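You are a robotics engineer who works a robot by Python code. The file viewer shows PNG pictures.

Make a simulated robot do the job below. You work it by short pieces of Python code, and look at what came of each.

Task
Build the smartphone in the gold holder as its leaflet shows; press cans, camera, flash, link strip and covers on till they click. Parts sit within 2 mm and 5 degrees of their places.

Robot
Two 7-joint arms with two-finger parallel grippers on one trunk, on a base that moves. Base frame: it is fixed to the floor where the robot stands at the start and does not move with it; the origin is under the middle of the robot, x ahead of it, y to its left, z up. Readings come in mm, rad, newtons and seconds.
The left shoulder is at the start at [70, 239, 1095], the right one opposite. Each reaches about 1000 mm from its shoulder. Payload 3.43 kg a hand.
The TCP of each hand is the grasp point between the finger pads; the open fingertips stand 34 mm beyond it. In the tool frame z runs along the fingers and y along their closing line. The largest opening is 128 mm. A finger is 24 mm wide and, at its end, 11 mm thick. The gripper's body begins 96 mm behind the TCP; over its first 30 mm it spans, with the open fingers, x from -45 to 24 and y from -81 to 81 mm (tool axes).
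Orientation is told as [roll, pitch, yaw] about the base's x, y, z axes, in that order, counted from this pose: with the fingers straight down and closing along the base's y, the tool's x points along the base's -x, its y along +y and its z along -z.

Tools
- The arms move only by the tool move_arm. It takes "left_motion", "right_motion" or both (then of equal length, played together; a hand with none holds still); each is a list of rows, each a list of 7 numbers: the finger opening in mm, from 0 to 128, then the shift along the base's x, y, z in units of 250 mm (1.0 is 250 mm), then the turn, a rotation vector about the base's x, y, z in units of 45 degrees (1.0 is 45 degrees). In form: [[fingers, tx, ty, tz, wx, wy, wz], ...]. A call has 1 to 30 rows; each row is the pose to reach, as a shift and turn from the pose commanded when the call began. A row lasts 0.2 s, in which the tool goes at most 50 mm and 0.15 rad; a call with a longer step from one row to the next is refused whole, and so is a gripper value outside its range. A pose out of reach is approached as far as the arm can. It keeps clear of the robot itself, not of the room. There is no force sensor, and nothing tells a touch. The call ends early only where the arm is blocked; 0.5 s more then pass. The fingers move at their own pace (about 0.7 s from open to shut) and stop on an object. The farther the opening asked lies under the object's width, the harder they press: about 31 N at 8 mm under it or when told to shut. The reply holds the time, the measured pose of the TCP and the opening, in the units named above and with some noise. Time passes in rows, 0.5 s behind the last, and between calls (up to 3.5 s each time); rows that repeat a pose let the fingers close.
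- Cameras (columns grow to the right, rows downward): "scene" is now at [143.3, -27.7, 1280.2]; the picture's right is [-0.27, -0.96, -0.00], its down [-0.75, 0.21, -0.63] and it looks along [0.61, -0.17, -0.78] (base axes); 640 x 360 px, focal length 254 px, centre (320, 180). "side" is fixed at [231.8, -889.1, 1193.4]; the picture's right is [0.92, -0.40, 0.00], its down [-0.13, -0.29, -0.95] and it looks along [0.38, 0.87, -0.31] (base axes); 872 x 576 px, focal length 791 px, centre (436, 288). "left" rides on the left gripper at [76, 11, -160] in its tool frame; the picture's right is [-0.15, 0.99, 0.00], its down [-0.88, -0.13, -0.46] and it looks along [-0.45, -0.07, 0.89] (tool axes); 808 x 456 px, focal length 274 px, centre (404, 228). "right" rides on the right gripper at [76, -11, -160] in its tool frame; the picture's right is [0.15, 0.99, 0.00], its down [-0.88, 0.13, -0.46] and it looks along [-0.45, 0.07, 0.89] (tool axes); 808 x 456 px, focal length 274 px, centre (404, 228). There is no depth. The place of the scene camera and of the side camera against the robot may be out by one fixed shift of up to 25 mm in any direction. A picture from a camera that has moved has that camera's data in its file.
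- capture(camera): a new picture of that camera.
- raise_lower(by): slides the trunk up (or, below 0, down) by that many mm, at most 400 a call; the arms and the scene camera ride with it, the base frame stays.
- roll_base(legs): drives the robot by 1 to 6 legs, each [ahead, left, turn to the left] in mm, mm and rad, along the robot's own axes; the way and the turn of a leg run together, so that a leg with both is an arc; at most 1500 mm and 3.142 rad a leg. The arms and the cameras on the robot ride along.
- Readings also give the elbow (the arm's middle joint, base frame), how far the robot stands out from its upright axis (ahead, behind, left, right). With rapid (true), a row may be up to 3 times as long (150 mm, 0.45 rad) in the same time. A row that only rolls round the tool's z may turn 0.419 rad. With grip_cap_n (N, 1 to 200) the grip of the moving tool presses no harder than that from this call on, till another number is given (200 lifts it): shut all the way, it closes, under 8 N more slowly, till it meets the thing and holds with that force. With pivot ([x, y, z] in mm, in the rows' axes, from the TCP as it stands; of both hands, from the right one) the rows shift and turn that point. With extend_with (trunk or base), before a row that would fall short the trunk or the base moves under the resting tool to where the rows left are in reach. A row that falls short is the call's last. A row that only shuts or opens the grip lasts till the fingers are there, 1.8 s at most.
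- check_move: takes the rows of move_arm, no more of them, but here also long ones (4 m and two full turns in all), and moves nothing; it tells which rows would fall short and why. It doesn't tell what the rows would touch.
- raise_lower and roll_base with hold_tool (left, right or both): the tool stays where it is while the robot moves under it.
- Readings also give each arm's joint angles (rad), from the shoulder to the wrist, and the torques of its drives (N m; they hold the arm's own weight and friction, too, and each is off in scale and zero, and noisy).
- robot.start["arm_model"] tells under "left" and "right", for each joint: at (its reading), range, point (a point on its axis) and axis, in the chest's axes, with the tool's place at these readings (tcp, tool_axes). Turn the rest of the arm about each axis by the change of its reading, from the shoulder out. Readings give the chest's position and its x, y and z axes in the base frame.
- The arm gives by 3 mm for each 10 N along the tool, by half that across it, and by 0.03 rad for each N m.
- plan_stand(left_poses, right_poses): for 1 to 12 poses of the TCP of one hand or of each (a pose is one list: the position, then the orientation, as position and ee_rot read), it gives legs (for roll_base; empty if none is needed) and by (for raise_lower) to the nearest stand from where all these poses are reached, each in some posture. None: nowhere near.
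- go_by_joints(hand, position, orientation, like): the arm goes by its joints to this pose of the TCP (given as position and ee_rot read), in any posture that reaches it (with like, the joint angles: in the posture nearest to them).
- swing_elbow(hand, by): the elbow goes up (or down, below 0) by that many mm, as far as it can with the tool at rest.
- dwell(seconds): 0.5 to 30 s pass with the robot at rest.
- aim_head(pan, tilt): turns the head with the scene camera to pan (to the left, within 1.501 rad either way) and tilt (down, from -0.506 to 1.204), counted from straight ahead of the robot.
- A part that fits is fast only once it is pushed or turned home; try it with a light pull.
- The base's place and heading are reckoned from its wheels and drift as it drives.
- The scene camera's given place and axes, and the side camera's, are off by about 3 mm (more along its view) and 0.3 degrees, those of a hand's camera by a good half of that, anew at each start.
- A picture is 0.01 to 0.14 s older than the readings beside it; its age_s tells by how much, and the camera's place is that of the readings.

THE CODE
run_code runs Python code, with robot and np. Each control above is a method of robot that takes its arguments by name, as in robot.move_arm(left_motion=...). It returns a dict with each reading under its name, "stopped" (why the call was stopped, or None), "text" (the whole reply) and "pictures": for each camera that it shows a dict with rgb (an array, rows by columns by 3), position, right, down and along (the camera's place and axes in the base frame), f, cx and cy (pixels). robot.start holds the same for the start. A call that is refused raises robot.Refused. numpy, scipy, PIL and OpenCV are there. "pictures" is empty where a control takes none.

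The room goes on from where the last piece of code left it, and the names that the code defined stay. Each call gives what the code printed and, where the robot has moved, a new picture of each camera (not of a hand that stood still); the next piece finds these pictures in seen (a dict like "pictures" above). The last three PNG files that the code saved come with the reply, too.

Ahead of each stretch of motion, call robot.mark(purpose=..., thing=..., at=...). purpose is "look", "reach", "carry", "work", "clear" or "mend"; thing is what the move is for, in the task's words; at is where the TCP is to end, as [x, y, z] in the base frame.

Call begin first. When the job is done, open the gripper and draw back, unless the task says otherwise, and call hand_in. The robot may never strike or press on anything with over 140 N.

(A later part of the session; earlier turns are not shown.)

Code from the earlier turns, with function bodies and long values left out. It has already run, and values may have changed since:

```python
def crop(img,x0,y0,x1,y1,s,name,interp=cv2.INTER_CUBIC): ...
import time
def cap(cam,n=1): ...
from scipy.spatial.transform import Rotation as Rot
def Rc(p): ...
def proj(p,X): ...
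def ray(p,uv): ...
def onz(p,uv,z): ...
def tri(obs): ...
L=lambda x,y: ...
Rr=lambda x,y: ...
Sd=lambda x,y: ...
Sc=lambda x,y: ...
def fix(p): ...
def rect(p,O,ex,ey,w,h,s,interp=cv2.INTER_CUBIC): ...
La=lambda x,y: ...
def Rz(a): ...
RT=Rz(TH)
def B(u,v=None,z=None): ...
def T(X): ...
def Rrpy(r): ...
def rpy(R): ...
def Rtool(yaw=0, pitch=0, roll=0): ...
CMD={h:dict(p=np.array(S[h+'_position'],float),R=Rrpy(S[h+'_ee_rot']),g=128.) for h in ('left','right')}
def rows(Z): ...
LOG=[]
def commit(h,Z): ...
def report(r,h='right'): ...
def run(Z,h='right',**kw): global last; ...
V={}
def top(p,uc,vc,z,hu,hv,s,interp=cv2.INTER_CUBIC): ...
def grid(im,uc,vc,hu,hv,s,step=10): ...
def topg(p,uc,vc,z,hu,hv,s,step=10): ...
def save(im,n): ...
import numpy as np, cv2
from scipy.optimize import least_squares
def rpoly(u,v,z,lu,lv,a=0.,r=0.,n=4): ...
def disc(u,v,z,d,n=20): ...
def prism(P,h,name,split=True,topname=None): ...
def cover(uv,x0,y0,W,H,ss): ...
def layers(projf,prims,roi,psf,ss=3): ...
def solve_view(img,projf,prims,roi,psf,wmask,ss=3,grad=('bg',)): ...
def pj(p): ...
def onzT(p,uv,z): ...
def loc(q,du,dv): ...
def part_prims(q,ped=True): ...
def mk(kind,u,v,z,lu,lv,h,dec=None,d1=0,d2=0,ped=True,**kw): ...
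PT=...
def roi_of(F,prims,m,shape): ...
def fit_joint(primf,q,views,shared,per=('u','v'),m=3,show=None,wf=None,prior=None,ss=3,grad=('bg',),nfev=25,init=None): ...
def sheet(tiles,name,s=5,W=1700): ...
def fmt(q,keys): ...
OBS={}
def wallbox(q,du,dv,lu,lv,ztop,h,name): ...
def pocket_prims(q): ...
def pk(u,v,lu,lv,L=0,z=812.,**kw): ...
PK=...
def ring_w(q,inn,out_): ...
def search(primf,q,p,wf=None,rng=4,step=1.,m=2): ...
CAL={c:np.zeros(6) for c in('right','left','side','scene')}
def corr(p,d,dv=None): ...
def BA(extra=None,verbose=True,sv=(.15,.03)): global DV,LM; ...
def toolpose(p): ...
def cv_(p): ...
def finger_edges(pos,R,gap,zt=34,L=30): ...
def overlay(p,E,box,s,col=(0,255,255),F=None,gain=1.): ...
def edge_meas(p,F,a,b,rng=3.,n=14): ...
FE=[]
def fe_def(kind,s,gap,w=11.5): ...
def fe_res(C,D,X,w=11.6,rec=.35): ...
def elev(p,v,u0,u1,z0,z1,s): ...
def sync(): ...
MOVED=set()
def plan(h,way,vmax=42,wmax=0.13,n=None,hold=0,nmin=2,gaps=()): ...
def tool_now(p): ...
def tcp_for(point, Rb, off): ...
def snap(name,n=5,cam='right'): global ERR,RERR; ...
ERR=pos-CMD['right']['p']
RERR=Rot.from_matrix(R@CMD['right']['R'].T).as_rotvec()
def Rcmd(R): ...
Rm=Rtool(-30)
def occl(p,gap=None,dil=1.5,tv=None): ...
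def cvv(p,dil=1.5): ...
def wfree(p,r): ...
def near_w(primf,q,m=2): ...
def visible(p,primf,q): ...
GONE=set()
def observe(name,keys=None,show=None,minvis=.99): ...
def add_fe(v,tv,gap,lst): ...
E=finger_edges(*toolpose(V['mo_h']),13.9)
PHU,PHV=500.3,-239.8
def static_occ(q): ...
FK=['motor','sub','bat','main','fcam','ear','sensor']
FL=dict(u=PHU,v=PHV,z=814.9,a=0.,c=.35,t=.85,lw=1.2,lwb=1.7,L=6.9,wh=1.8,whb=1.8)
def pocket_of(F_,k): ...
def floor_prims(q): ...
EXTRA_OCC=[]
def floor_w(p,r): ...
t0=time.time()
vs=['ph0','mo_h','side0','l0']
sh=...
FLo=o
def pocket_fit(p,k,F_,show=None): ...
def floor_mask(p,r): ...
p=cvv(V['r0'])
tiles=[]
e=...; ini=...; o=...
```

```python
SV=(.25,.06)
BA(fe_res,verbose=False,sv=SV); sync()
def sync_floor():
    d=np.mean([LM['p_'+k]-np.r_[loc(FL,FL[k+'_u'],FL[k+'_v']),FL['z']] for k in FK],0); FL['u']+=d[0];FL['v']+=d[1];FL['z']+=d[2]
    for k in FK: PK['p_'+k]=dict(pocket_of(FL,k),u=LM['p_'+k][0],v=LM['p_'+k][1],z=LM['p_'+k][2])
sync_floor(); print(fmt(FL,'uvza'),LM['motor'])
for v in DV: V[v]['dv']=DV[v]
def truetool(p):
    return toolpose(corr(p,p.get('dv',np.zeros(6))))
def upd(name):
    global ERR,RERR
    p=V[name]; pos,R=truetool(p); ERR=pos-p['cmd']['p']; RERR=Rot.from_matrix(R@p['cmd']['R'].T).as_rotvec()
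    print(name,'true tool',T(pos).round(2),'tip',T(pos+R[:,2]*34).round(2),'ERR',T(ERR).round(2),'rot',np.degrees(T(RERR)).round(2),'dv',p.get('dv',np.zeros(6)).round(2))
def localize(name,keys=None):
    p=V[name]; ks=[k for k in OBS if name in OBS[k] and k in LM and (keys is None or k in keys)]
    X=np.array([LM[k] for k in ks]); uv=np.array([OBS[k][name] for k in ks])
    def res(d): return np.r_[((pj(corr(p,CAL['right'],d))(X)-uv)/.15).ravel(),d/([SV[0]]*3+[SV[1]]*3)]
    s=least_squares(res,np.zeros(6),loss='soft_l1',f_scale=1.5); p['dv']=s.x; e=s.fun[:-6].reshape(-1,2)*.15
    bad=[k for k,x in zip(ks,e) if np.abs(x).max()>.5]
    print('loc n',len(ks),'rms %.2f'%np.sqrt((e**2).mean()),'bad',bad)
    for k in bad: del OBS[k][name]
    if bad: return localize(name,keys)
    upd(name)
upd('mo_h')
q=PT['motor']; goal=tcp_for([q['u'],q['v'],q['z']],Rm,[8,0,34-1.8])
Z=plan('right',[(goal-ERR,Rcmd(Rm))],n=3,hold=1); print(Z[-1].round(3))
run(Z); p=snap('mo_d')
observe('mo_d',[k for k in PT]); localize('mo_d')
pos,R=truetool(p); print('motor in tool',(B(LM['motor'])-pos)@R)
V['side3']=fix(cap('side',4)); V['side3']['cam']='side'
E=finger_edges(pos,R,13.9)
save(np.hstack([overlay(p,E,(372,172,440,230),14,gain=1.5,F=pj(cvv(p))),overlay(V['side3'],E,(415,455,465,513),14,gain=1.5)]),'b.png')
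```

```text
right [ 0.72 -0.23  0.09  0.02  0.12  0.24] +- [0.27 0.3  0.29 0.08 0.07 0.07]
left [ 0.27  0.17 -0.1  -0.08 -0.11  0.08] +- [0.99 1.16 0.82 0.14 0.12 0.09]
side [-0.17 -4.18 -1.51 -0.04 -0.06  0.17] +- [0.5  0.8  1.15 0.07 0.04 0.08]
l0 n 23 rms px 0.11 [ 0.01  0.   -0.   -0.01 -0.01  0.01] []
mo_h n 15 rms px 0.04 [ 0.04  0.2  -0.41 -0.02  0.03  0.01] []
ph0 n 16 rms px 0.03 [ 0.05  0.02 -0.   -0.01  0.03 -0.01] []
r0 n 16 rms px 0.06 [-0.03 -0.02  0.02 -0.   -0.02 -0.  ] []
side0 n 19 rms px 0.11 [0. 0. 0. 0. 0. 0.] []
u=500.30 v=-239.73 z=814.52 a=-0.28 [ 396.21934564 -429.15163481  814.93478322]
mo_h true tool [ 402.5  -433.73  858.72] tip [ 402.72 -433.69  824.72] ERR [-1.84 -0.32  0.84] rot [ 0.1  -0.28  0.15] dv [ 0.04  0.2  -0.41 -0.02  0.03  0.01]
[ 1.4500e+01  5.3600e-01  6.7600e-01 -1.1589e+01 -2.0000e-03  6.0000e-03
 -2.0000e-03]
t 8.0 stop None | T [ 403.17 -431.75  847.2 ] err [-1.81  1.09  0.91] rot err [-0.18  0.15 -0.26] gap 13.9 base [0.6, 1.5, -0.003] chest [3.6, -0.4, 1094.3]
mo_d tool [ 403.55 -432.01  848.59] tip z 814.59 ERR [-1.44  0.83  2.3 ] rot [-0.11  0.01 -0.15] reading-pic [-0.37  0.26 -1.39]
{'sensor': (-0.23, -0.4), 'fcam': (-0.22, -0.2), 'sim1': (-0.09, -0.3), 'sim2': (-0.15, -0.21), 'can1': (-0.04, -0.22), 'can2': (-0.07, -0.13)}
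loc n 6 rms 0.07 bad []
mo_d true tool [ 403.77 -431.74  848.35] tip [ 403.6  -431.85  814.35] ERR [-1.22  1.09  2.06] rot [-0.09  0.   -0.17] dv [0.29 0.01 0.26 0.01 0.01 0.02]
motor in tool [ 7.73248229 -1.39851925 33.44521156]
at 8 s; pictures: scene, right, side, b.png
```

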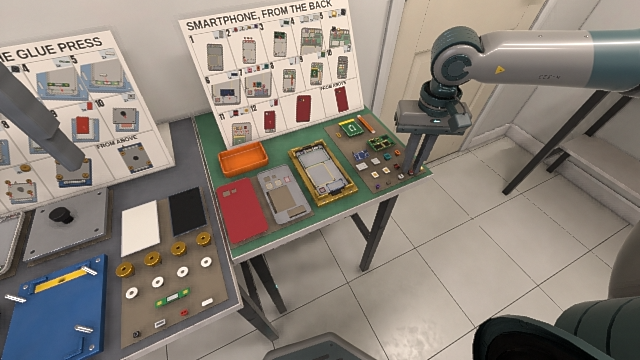

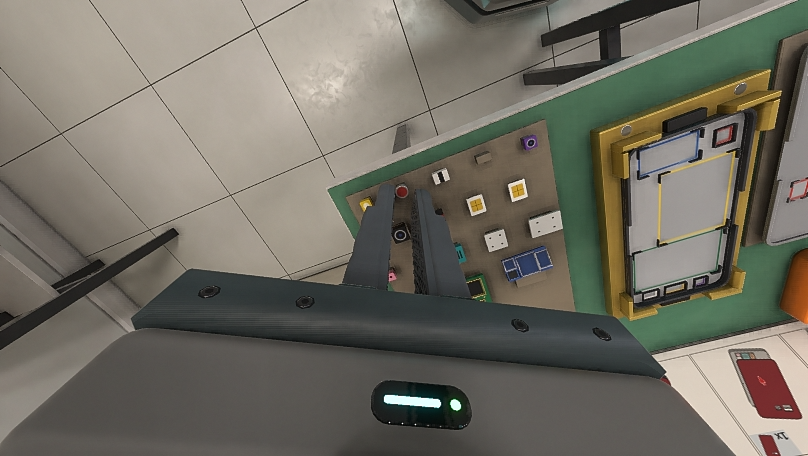

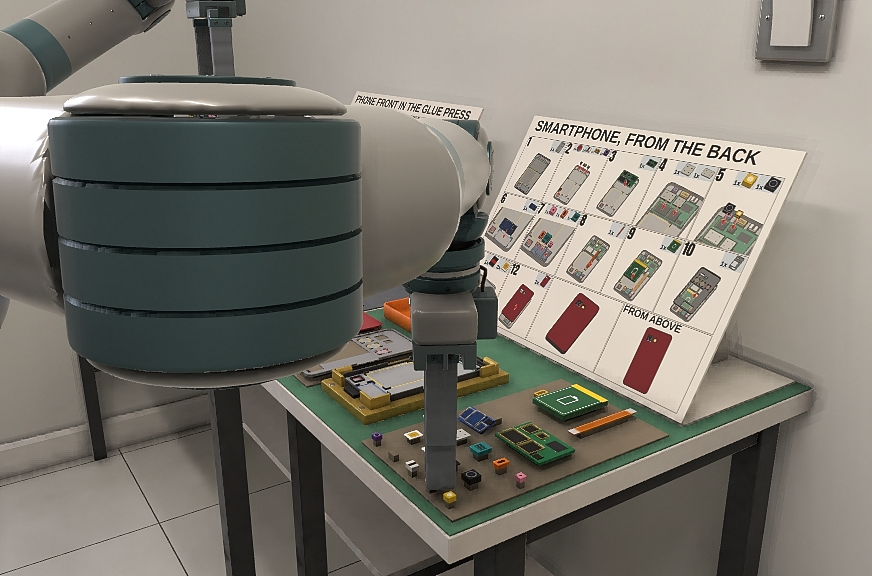

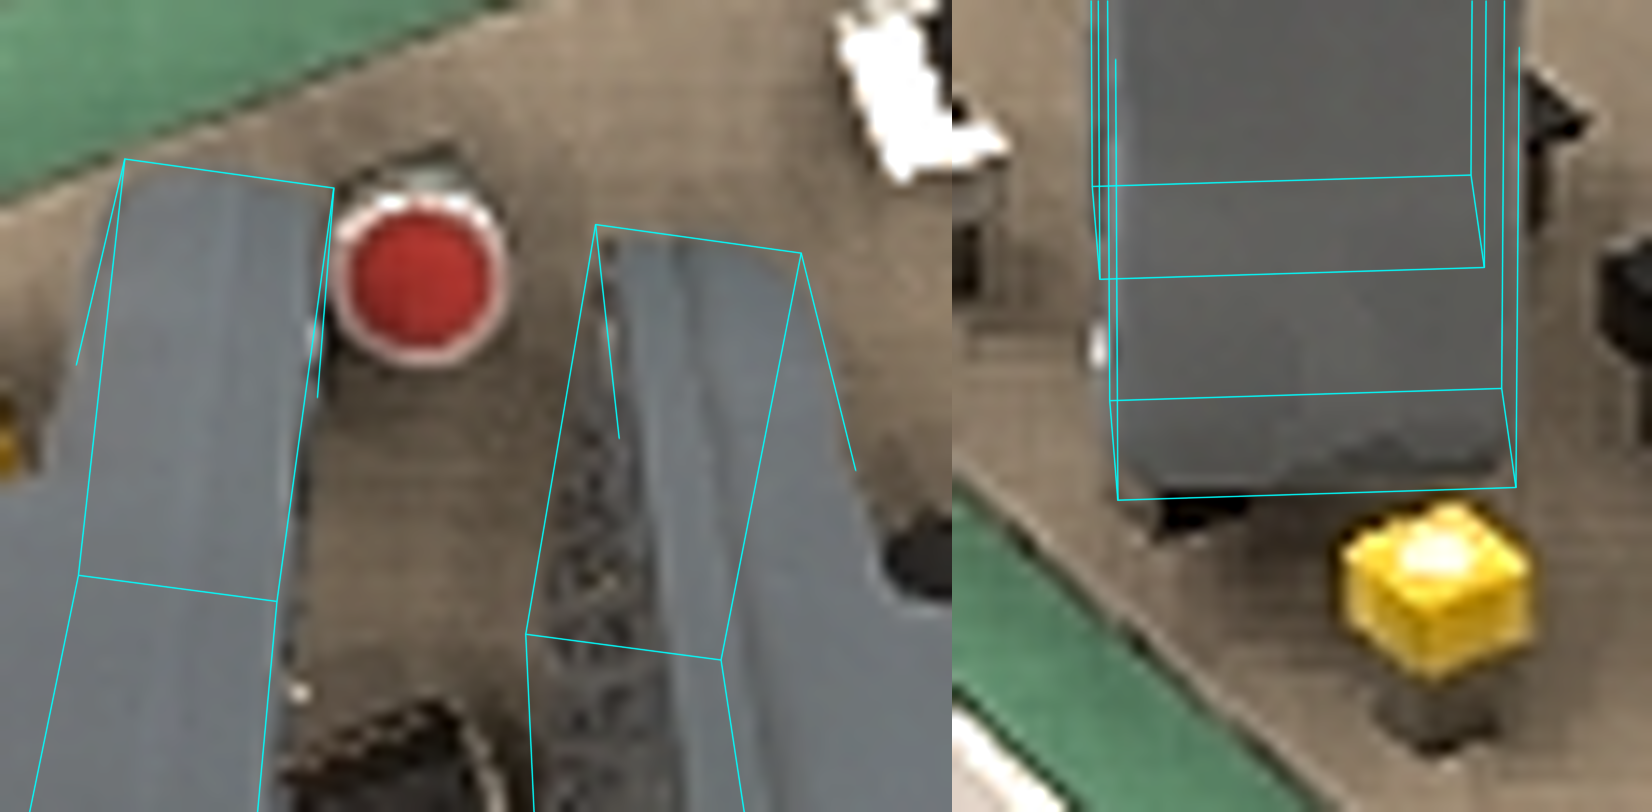

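```python
print([T(toolpose(x)[0]).round(2) for x in V['mo_d']['ps']], T(toolpose(seen['right'])[0]).round(2))
for r in [l['r'] for l in LOG]: print(r['t'],r['right_joint angles'],r['right_joint torques'],r['right_elbow'])
for i in range(3):
    r=robot.dwell(seconds=0.5); report(r); print(r['right_joint angles'],r['right_joint torques'],r['right_elbow'])
    c=cap('right',1); print('  pic',T(toolpose(c)[0]).round(2),np.degrees(rpy(RT.T@toolpose(c)[1])).round(2))
```

```text
[array([ 403.55, -432.01,  848.59]), array([ 403.55, -432.01,  848.59]), array([ 403.55, -432.01,  848.59]), array([ 403.55, -432.01,  848.59]), array([ 403.55, -432.01,  848.59])] [ 403.55 -432.01  848.59]
7.0 [1.752, 1.183, -1.789, 2.201, -1.553, 1.487, -1.784] [15.22, -3.02, 8.32, -0.54, -0.06, -0.26, 0.06] [257.3, -625.0, 1119.1]
8.0 [1.73, 1.171, -1.796, 2.192, -1.567, 1.477, -1.772] [15.53, -1.9, 8.63, -0.29, -0.06, -0.26, -0.01] [264.8, -622.9, 1120.5]
t 8.5 stop None | T [ 403.09 -431.63  847.4 ] err [-1.89  1.2   1.11] rot err [-0.04 -0.06 -0.03] gap 13.9 base [0.6, 1.5, -0.003] chest [3.5, -0.3, 1094.3]
[1.73, 1.171, -1.796, 2.194, -1.567, 1.477, -1.773] [15.47, -2.11, 8.14, 0.12, -0.03, -0.21, 0.02] [264.8, -622.9, 1120.5]
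  pic [ 403.43 -431.86  848.74] [ -0.26   0.11 -30.25]
t 9.0 stop None | T [ 402.98 -431.71  847.4 ] err [-2.01  1.12  1.11] rot err [-0.04 -0.06 -0.03] gap 13.9 base [0.6, 1.5, -0.003] chest [3.5, -0.3, 1094.3]
[1.73, 1.171, -1.796, 2.194, -1.567, 1.477, -1.772] [15.58, -1.88, 8.01, -0.43, -0.03, -0.15, 0.05] [264.8, -622.9, 1120.5]
  pic [ 403.39 -431.97  848.73] [ -0.26   0.12 -30.26]
t 9.5 stop None | T [ 402.98 -431.71  847.4 ] err [-2.01  1.12  1.11] rot err [-0.04 -0.06 -0.03] gap 13.9 base [0.6, 1.5, -0.003] chest [3.5, -0.3, 1094.3]
[1.73, 1.171, -1.796, 2.194, -1.567, 1.477, -1.772] [15.96, -2.4, 8.11, -0.51, 0.0, -0.18, -0.01] [264.8, -622.9, 1120.5]
  pic [ 403.38 -431.98  848.73] [ -0.26   0.12 -30.26]
at 9 s; pictures: scene, side
```

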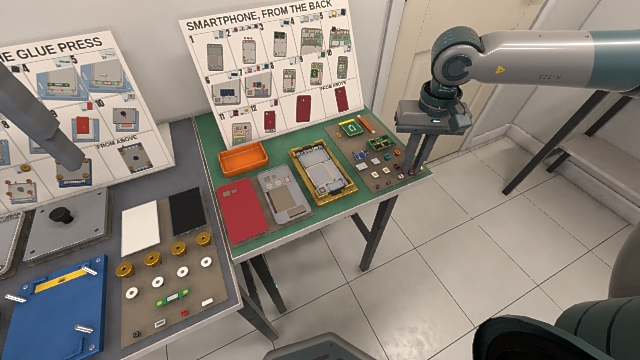

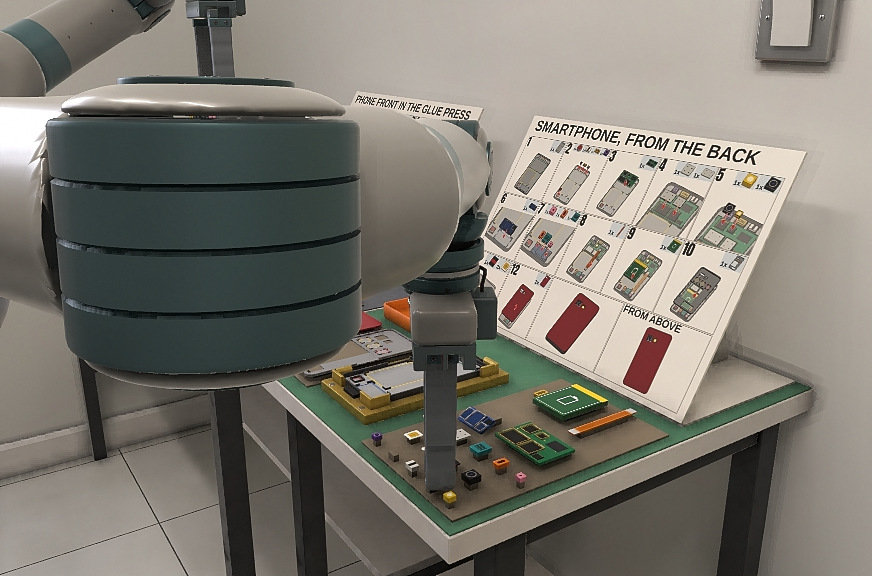

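```python
def observe(name,keys=None,show=None,minvis=.99,floor=True,quiet=False):
    p=cvv(V[name]); out={}
    for k in (list(PT) if keys is None else keys):
        if k in GONE or k in MOVED or k not in PT: continue
        q=PT[k]; f=PRIM.get(k,part_prims)
        if visible(p,f,q)<minvis: continue
        o,e=fit_joint(f,q,[p],[],wf=near_w(f,q,2),m=3,nfev=8,show=show); a=o[0]
        OBS.setdefault(k,{})[name]=pj(p)([a['u'],a['v'],a['z']]); out[k]=(round(float(a['u']-q['u']),2),round(float(a['v']-q['v']),2))
    if floor:
        for k in FK:
            if 'p_'+k in GONE or visible(p,pocket_prims,PK['p_'+k])<(.7 if k in('bat','main') else .99): continue
            a=pocket_fit(p,k,FL,show); q=PK['p_'+k]
            OBS['p_'+k][name]=pj(p)([a['u'],a['v'],a['z']]); out['p_'+k]=(round(float(a['u']-q['u']),2),round(float(a['v']-q['v']),2))
    if not quiet: print(out)
PRIM={}
last=r; t0=time.time(); p=snap('mo_d2'); observe('mo_d2'); print(time.time()-t0)
SV=(1.,.2); localize('mo_d2'); localize('mo_h')
V['side3']=fix(cap('side',5)); V['side3']['cam']='side'
def shift(a,b,box):
    x0,y0,x1,y1=box; g=lambda im:cv2.GaussianBlur(cv2.cvtColor(im,cv2.COLOR_RGB2GRAY).astype(np.float32),(0,0),.8)
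    Ta=g(a)[y0:y1,x0:x1]; Bb=g(b); m=25; rr=cv2.matchTemplate(Bb[y0-m:y1+m,x0-m:x1+m],Ta,cv2.TM_CCOEFF_NORMED); j,i=np.unravel_index(rr.argmax(),rr.shape)
    W=np.array([[1,0,x0-m+i],[0,1,y0-m+j]],np.float32); cc,W=cv2.findTransformECC(Ta,Bb,W,cv2.MOTION_TRANSLATION,(3,100,1e-6),None,1)
    return W[:,2]-[x0,y0],cc
print('side shift',shift(V['side2']['rgb'],V['side3']['rgb'],(418,325,470,357)))
F=pj(cv_(V['side2']))
for nm,f in [('true',truetool),('pic',toolpose),('read',lambda p:(np.array(p['rd']['right_position']),Rrpy(p['rd']['right_ee_rot'])))]:
    a=f(V['mo_h']);b=f(V['mo_d2']); x=np.array([0,-81,-96.]); print(nm,F(T(b[0]+b[1]@x))-F(T(a[0]+a[1]@x)))
```

```text
mo_d2 tool [ 403.38 -431.98  848.73] tip z 814.73 ERR [-1.6   0.85  2.44] rot [-0.07 -0.05 -0.11] reading-pic [-0.41  0.27 -1.33]
{'sensor': (-0.15, -0.47), 'fcam': (-0.08, -0.33), 'sim1': (-0.04, -0.44), 'sim2': (-0.07, -0.39), 'can1': (0.0, -0.4), 'can2': (-0.04, -0.34), 'p_motor': (-0.04, -0.33), 'p_sub': (-0.0, -0.26), 'p_bat': (0.05, -0.24), 'p_main': (-0.01, -0.28), 'p_fcam': (0.09, -0.34), 'p_ear': (0.21, -0.33), 'p_sensor': (0.13, -0.26)}
6.062752723693848
loc n 13 rms 0.05 bad []
mo_d2 true tool [ 403.61 -431.58  848.41] tip [ 403.46 -431.65  814.41] ERR [-1.38  1.25  2.12] rot [-0.03 -0.03 -0.09] dv [ 0.34  0.    0.31  0.03  0.04 -0.  ]
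loc n 15 rms 0.03 bad []
mo_h true tool [ 402.46 -433.73  858.9 ] tip [ 402.67 -433.71  824.9 ] ERR [-1.89 -0.32  1.02] rot [ 0.07 -0.27  0.15] dv [ 0.12  0.24 -0.58 -0.02 -0.    0.  ]
side shift (array([ -1.85375977, -15.04846191]), 0.6579516521026508)
true [-0.05567375 10.78346799]
pic [-0.21350873  9.66710135]
read [-0.58000952 12.11084358]
at 9 s; pictures: none, as the robot has not moved
```

```python
def shift(a,b,box,guess):
    x0,y0,x1,y1=box; g=lambda im:cv2.GaussianBlur(cv2.cvtColor(im,cv2.COLOR_RGB2GRAY).astype(np.float32),(0,0),.8)
    W=np.array([[1,0,x0+guess[0]],[0,1,y0+guess[1]]],np.float32); cc,W=cv2.findTransformECC(g(a)[y0:y1,x0:x1],g(b),W,cv2.MOTION_TRANSLATION,(3,100,1e-6),None,1)
    return (W[:,2]-[x0,y0]).round(2),round(cc,3)
for box in [(418,325,470,357),(420,328,468,348),(414,300,474,345)]: print(shift(V['side2']['rgb'],V['side3']['rgb'],box,(0,11)))
save(np.hstack([cv2.resize(V[k]['rgb'][270:510,400:510],None,fx=5,fy=5,interpolation=cv2.INTER_CUBIC) for k in('side2','side3')]),'a.png')
print(F(T(a[0]+a[1]@x)))
```

```text
(array([ 0.76, 10.57]), 0.664)
(array([ 0.89, 11.74]), 0.87)
(array([ 0.85, 11.77]), 0.981)
[446.60977796 370.13509904]
at 9 s; pictures: a.png
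```

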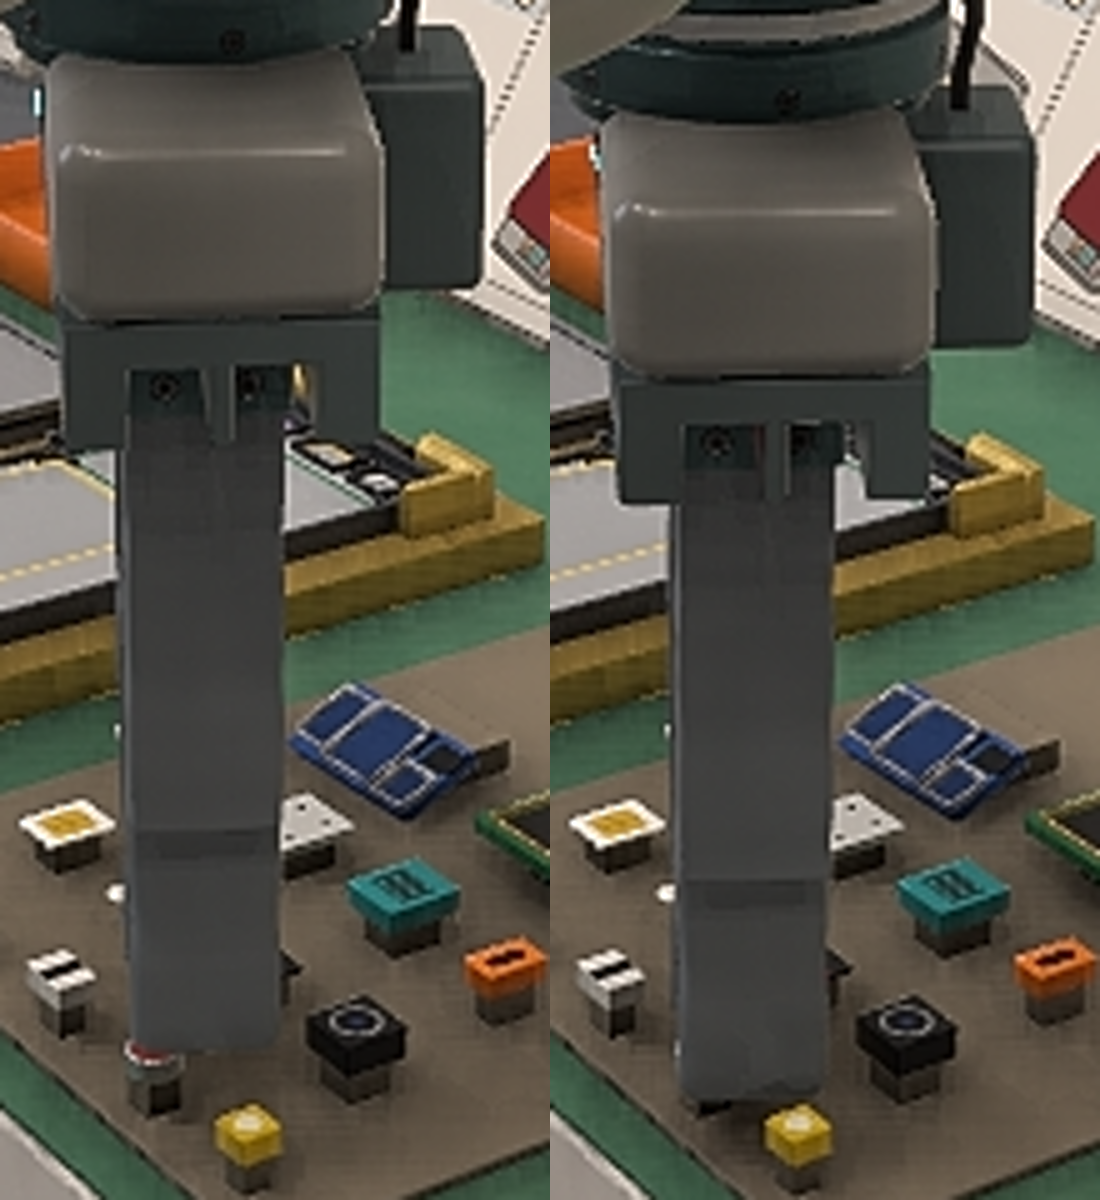

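```python
SV=(.5,.1); localize('mo_d2'); localize('mo_h')
upd('mo_d2')
goal=tcp_for(LM['motor'],Rm,[8,0,34-1.7])
Z=plan('right',[(goal-ERR,None)],n=2,hold=1); print(T(Z[-1,1:4]).round(3))
run(Z); print(last['right_joint angles'],last['right_joint torques'],last['right_elbow'])
def look(name,n=4,**kw):
    p=snap(name,n); observe(name,quiet=True,**kw); localize(name); return p
p=look('mo_d3'); pos,R=truetool(p); print('motor in tool',(B(LM['motor'])-pos)@R)
V['side4']=fix(cap('side',4)); V['side4']['cam']='side'
print(shift(V['side3']['rgb'],V['side4']['rgb'],(415,305,474,356),(0,1)))
x=np.array([0,-81,-130.])
for n0_,n1_ in[('mo_h','mo_d2'),('mo_d2','mo_d3')]:
  for nm,f in [('true',truetool),('pic',toolpose),('read',lambda p:(np.array(p['rd']['right_position']),Rrpy(p['rd']['right_ee_rot'])))]:
    a=f(V[n0_]);b=f(V[n1_]); print(nm,F(T(b[0]+b[1]@x))-F(T(a[0]+a[1]@x)),F(T(a[0]+a[1]@x)))
```

```text
loc n 13 rms 0.05 bad []
mo_d2 true tool [ 403.58 -431.58  848.47] tip [ 403.44 -431.66  814.47] ERR [-1.4   1.25  2.17] rot [-0.04 -0.03 -0.09] dv [ 0.37 -0.02  0.25  0.02  0.03 -0.01]
loc n 15 rms 0.04 bad []
mo_h true tool [ 402.47 -433.73  858.83] tip [ 402.69 -433.7   824.83] ERR [-1.87 -0.32  0.95] rot [ 0.08 -0.27  0.15] dv [ 0.09  0.23 -0.52 -0.02  0.01  0.01]
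mo_d2 true tool [ 403.58 -431.58  848.47] tip [ 403.44 -431.66  814.47] ERR [-1.4   1.25  2.17] rot [-0.04 -0.03 -0.09] dv [ 0.37 -0.02  0.25  0.02  0.03 -0.01]
[-0.436 -1.574 -1.232]
t 10.1 stop None | T [ 403.05 -432.44  845.7 ] err [-1.5   1.97  0.64] rot err [-0.04 -0.06 -0.03] gap 13.9 base [0.6, 1.5, -0.003] chest [3.5, -0.4, 1094.3]
[1.728, 1.175, -1.796, 2.194, -1.571, 1.475, -1.775] [15.56, -1.5, 7.94, -0.28, 0.05, -0.21, 0.06] [264.5, -618.6, 1117.7]
mo_d3 tool [ 403.06 -433.05  846.15] tip z 812.15 ERR [-1.49  1.35  1.09] rot [ 0.01  0.07 -0.02] reading-pic [-0.01  0.62 -0.45]
loc n 14 rms 0.47 bad ['motor', 'fcam', 'p_motor', 'p_sensor']
loc n 10 rms 0.22 bad ['p_main']
loc n 9 rms 0.18 bad []
mo_d3 true tool [ 403.31 -432.31  847.17] tip [ 403.06 -432.44  813.17] ERR [-1.24  2.09  2.11] rot [-0.11  0.14 -0.18] dv [ 1.38  0.49 -0.94  0.02 -0.2   0.08]
motor in tool [ 7.5711706  -0.63151603 32.27654355]
(array([0.12, 1.77]), 0.994)
true [ 0.18481191 11.12136311] [446.53958885 325.21679547]
pic [ 0.08286747 10.14345835] [446.60334386 326.02812573]
read [-0.22732797 12.69735004] [446.38115165 325.33869081]
true [0.41831478 1.66430488] [446.72440076 336.33815858]
pic [1.11225359 4.02434477] [446.68621133 336.17158407]
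read [0.66785131 2.54613229] [446.15382368 338.03604085]
at 10 s; pictures: scene, side
```

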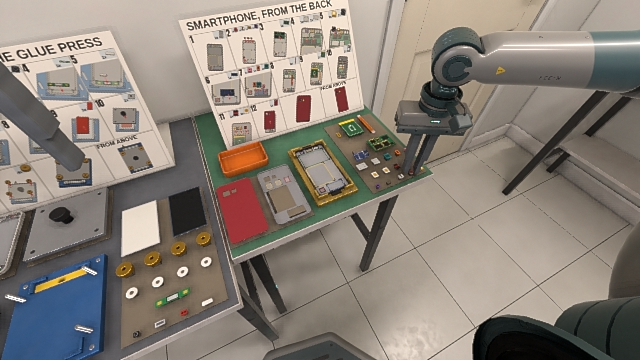

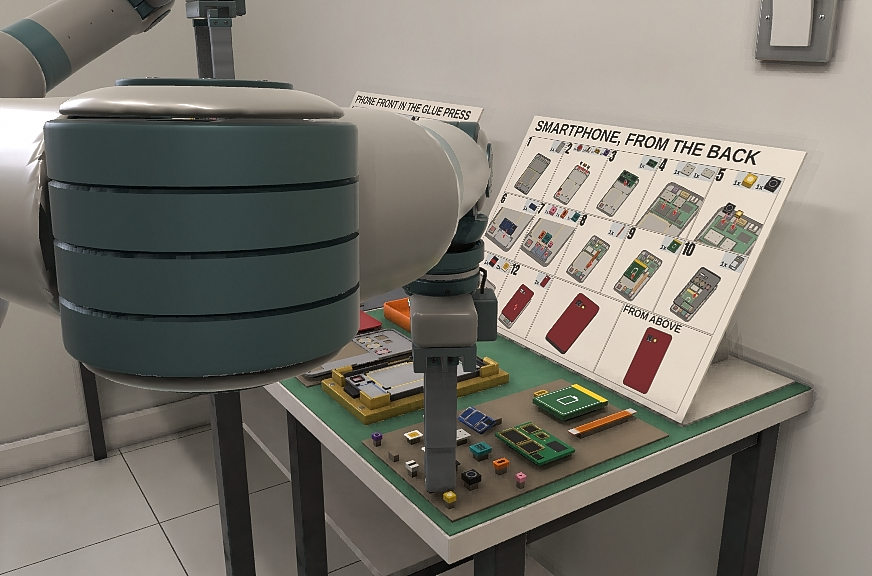

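```python
SV=(.7,.1)
def coarse(name,ref=None):
    """robust first guess of the view's pose error: align rectified patches with a former, localized view"""
    p=V[name]; ref=ref or LASTV; r=cvv(V[ref]); q=cvv(p)
    obs=[]
    for k in OBS:
        if k in GONE or k in MOVED or k not in LM or k in('p_bat','p_main'): continue
        X=LM[k]; ims=[];ok=True
        for c,h in((r,9),(q,13)):
            cc=(X-T(c['position']))@(RT.T@Rc(c))
            if cc[2]<30: ok=False;break
            uv=pj(c)(rpoly(*X,2*h,2*h)); H,W=c['rgb'].shape[:2]
            if uv.min()<1 or uv[:,0].max()>W-1 or uv[:,1].max()>H-1 or c['free'][uv[:,1].astype(int),uv[:,0].astype(int)].min()<.5 or c['free'][int(uv[:,1].mean()),int(uv[:,0].mean())]<.5: ok=False;break
            ims.append(cv2.GaussianBlur(top(c,X[0],X[1],X[2],h,h,4).astype(np.float32),(0,0),2))
        if not ok: continue
        m=cv2.matchTemplate(ims[1],ims[0],cv2.TM_CCOEFF_NORMED); j,i=np.unravel_index(m.argmax(),m.shape)
        if m.max()>.6: obs.append((X,pj(q)(X+[-(j-16)/4,-(i-16)/4,0])))
    if len(obs)<2: print('coarse: too few',len(obs)); return
    X=np.array([o[0] for o in obs]);uv=np.array([o[1] for o in obs])
    s=least_squares(lambda d:np.r_[((pj(corr(p,CAL['right'],d))(X)-uv)/.6).ravel(),d/([SV[0]]*3+[SV[1]]*3)],np.zeros(6),loss='cauchy'); p['dv']=s.x
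def look(name,n=4,ref=None,**kw):
    global LASTV
    p=snap(name,n) if name not in V else V[name]
    p.pop('dv',None); coarse(name,ref); observe(name,quiet=True,**kw); localize(name); LASTV=name; return p
LASTV='mo_d2'; p=look('mo_d3'); pos,R=truetool(p); print('motor in tool',(B(LM['motor'])-pos)@R)
def grip(g,n=1,**kw):
    Z=np.zeros((n,7)); Z[:,0]=g; return run(Z,**kw)
MOVED.add('motor')
grip(0,1,grip_cap_n=4)
p=look('mo_g')
def held(name,k,z_tool=None,free=('u','v','a'),show=None,guess=None,m=2):
    """fit the held part's top centre; returns it in tool axes and its yaw in the table frame"""
    p=cvv(V[name],dil=.5); pos,R=truetool(V[name]); g=np.array(guess if guess is not None else HOLD[k]['off'],float)
    X=T(pos+R@g); ty=np.degrees(rpy(RT.T@R)[2]); q=dict(PT[k],u=X[0],v=X[1],z=X[2],pu=0,a=ty+HOLD.get(k,{}).get('da',-ty)); f=PRIM.get(k,part_prims)
    if q['kind']=='round': free=('u','v')
    o,e=fit_joint(f,q,[p],[],per=free,wf=near_w(f,q,m),m=3,nfev=12,show=show); a=o[0]
    X=np.array([a['u'],a['v'],a['z']]); off=(B(X)-pos)@R
    print('held',k,'at',X.round(2),'yaw %.2f'%a['a'],'tool off',off.round(2),'rms %.1f'%e); HOLD[k]=dict(off=off,da=a['a']-ty,X=X,a=a['a']); return HOLD[k]
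HOLD={}; tiles=[]
pos,R=truetool(p); held('mo_g','motor',guess=[7.6,0,((B(LM['motor'])-pos)@R)[2]],show=tiles)
sheet(tiles+[p['rgb'][170:230,372:440]],'a.png',12)
```

```text
loc n 13 rms 0.05 bad []
mo_d3 true tool [ 403.25 -432.5   847.07] tip [ 403.1  -432.53  813.07] ERR [-1.3   1.9   2.01] rot [ 0.05 -0.02 -0.07] dv [ 0.46  0.16 -0.84 -0.08  0.04  0.07]
motor in tool [ 7.6528632  -0.54644861 32.16214587]
t 11.4 stop None | T [ 404.11 -433.94  846.5 ] err [-0.44  0.47  1.44] rot err [-0.01  0.11  0.03] gap 9.3 base [0.6, 1.5, -0.003] chest [3.5, -0.3, 1094.3]
mo_g tool [ 403.11 -434.41  847.11] tip z 813.11 ERR [-1.44 -0.    2.05] rot [ 0.19  0.11 -0.1 ] reading-pic [ 1.    0.47 -0.61]
loc n 13 rms 0.05 bad []
mo_g true tool [ 403.82 -433.1   847.15] tip [ 403.57 -433.06  813.15] ERR [-0.73  1.31  2.08] rot [ 0.16  0.13 -0.08] dv [ 1.57  0.2   0.04  0.01 -0.03 -0.03]
held motor at [ 397.08 -428.93  814.93] yaw 0.00 tool off [ 7.7   0.29 32.27] rms 9.1
at 11 s; pictures: scene, right, side, a.png
```

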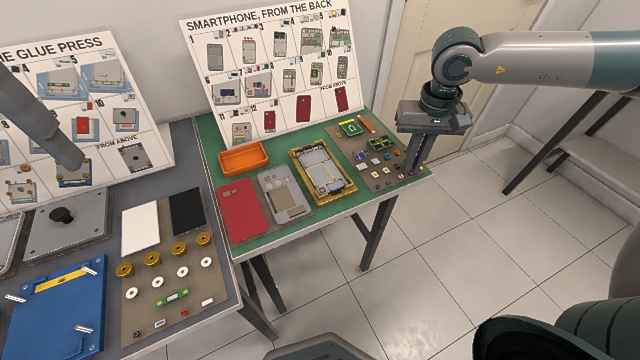

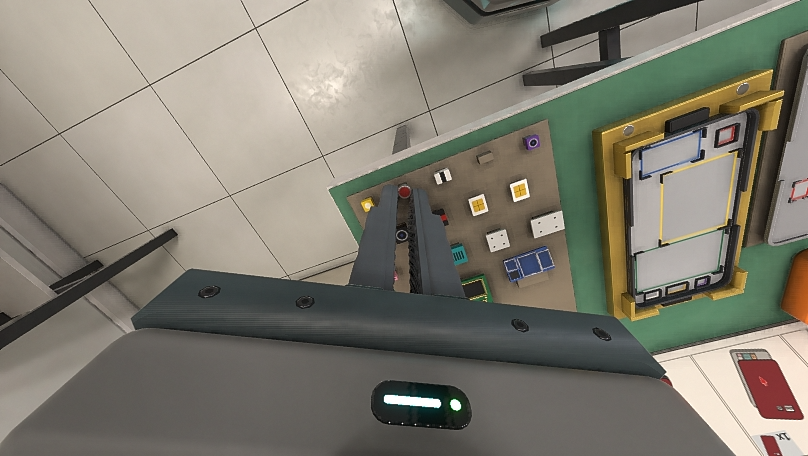

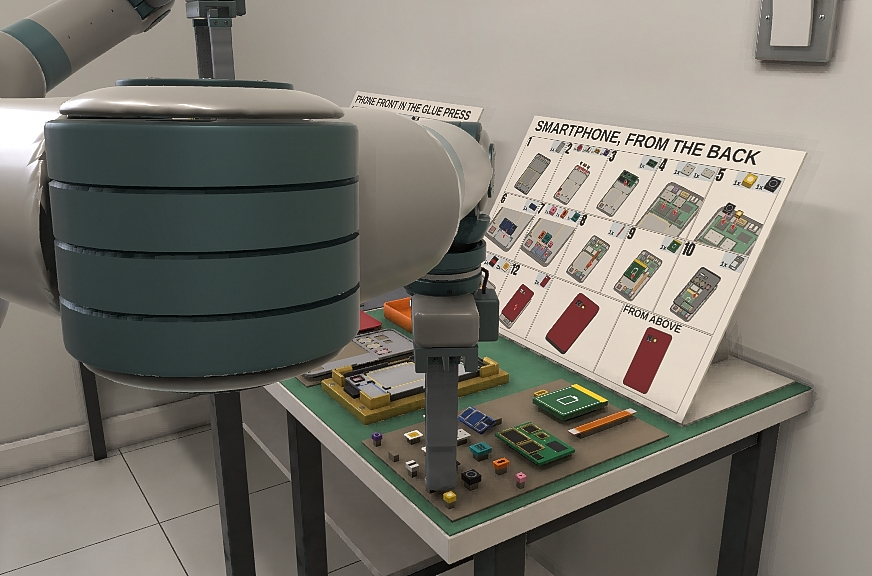

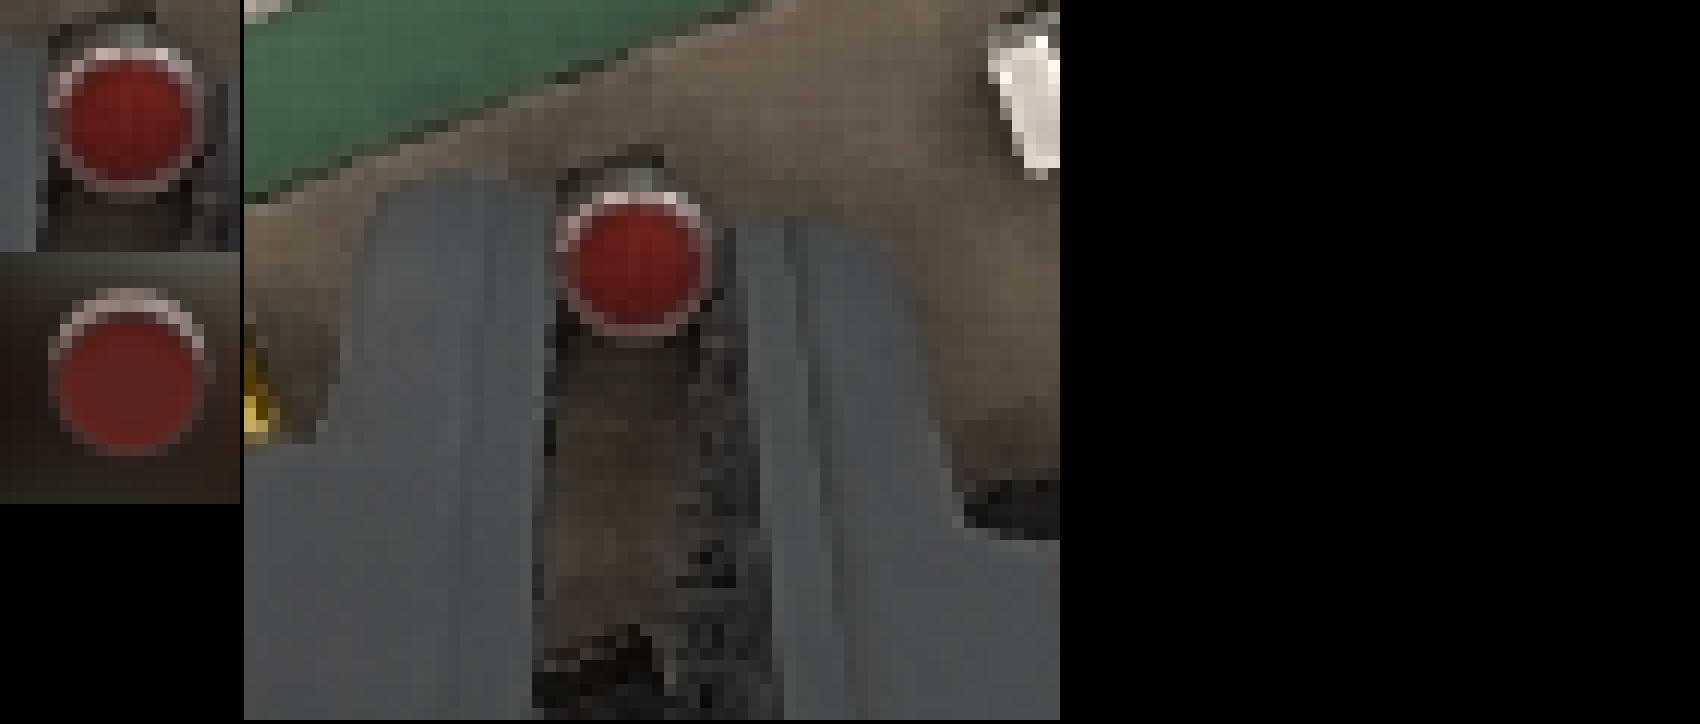

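```python
print(last['right_joint angles'],last['right_joint torques'],last['right_elbow'])
GONE.add('motor')
def seat(k): q=pocket_of(FL,k); return np.array([q['u'],q['v'],q['z']])
tg=seat('motor')+[0,0,4.0]
goal=tcp_for(tg+[0,0,9.5],Rm,HOLD['motor']['off']); c=CMD['right']['p']
robot.mark(purpose='carry',thing='vibration motor (red disc)',at=(goal-[0,0,7]).round(1).tolist())
Z=plan('right',[(c+[0,0,14],None),((c+goal)/2+[0,0,27],None),(goal-ERR+[0,0,11],Rcmd(Rm)),(goal-ERR,Rcmd(Rm))],hold=1); print(len(Z))
run(Z); print(last['right_joint angles'],last['right_joint torques'],last['right_elbow'])
p=look('mo_p1',ref='ph0'); tiles=[]; h=held('mo_p1','motor',show=tiles); print('to go',(tg-h['X']).round(2))
sheet(tiles+[p['rgb'][160:240,360:460]],'a.png',12)
```

```text
[1.728, 1.173, -1.796, 2.189, -1.566, 1.475, -1.78] [15.29, -2.03, 7.99, -0.76, 0.08, -0.12, 0.05] [264.5, -618.6, 1117.7]
11
t 14.3 stop None | T [ 445.76 -217.38  859.1 ] err [-1.59  2.27  0.9 ] rot err [-0.21 -0.05  0.25] gap 9.4 base [0.6, 1.5, -0.003] chest [4.9, -0.1, 1093.2]
[1.735, 0.637, -1.763, 2.194, -1.525, 1.422, -1.253] [21.56, 0.2, 7.55, -0.44, -0.08, -0.33, 0.06] [426.4, -468.3, 1145.7]
mo_p1 tool [ 447.19 -217.3   860.42] tip z 826.42 ERR [-0.16  2.35  2.22] rot [-0.   -0.11  0.16] reading-pic [-1.43 -0.08 -1.32]
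loc n 5 rms 0.04 bad []
mo_p1 true tool [ 446.83 -218.06  860.51] tip [ 446.97 -218.17  826.51] ERR [-0.53  1.59  2.3 ] rot [-0.03 -0.1   0.17] dv [-0.74 -0.01 -0.1   0.   -0.03 -0.02]
held motor at [ 440.45 -213.92  828.2 ] yaw 0.49 tool off [ 7.76  0.45 32.27] rms 10.3
to go [-0.35 -0.31 -9.68]
at 14 s; pictures: scene, right, side, a.png
```

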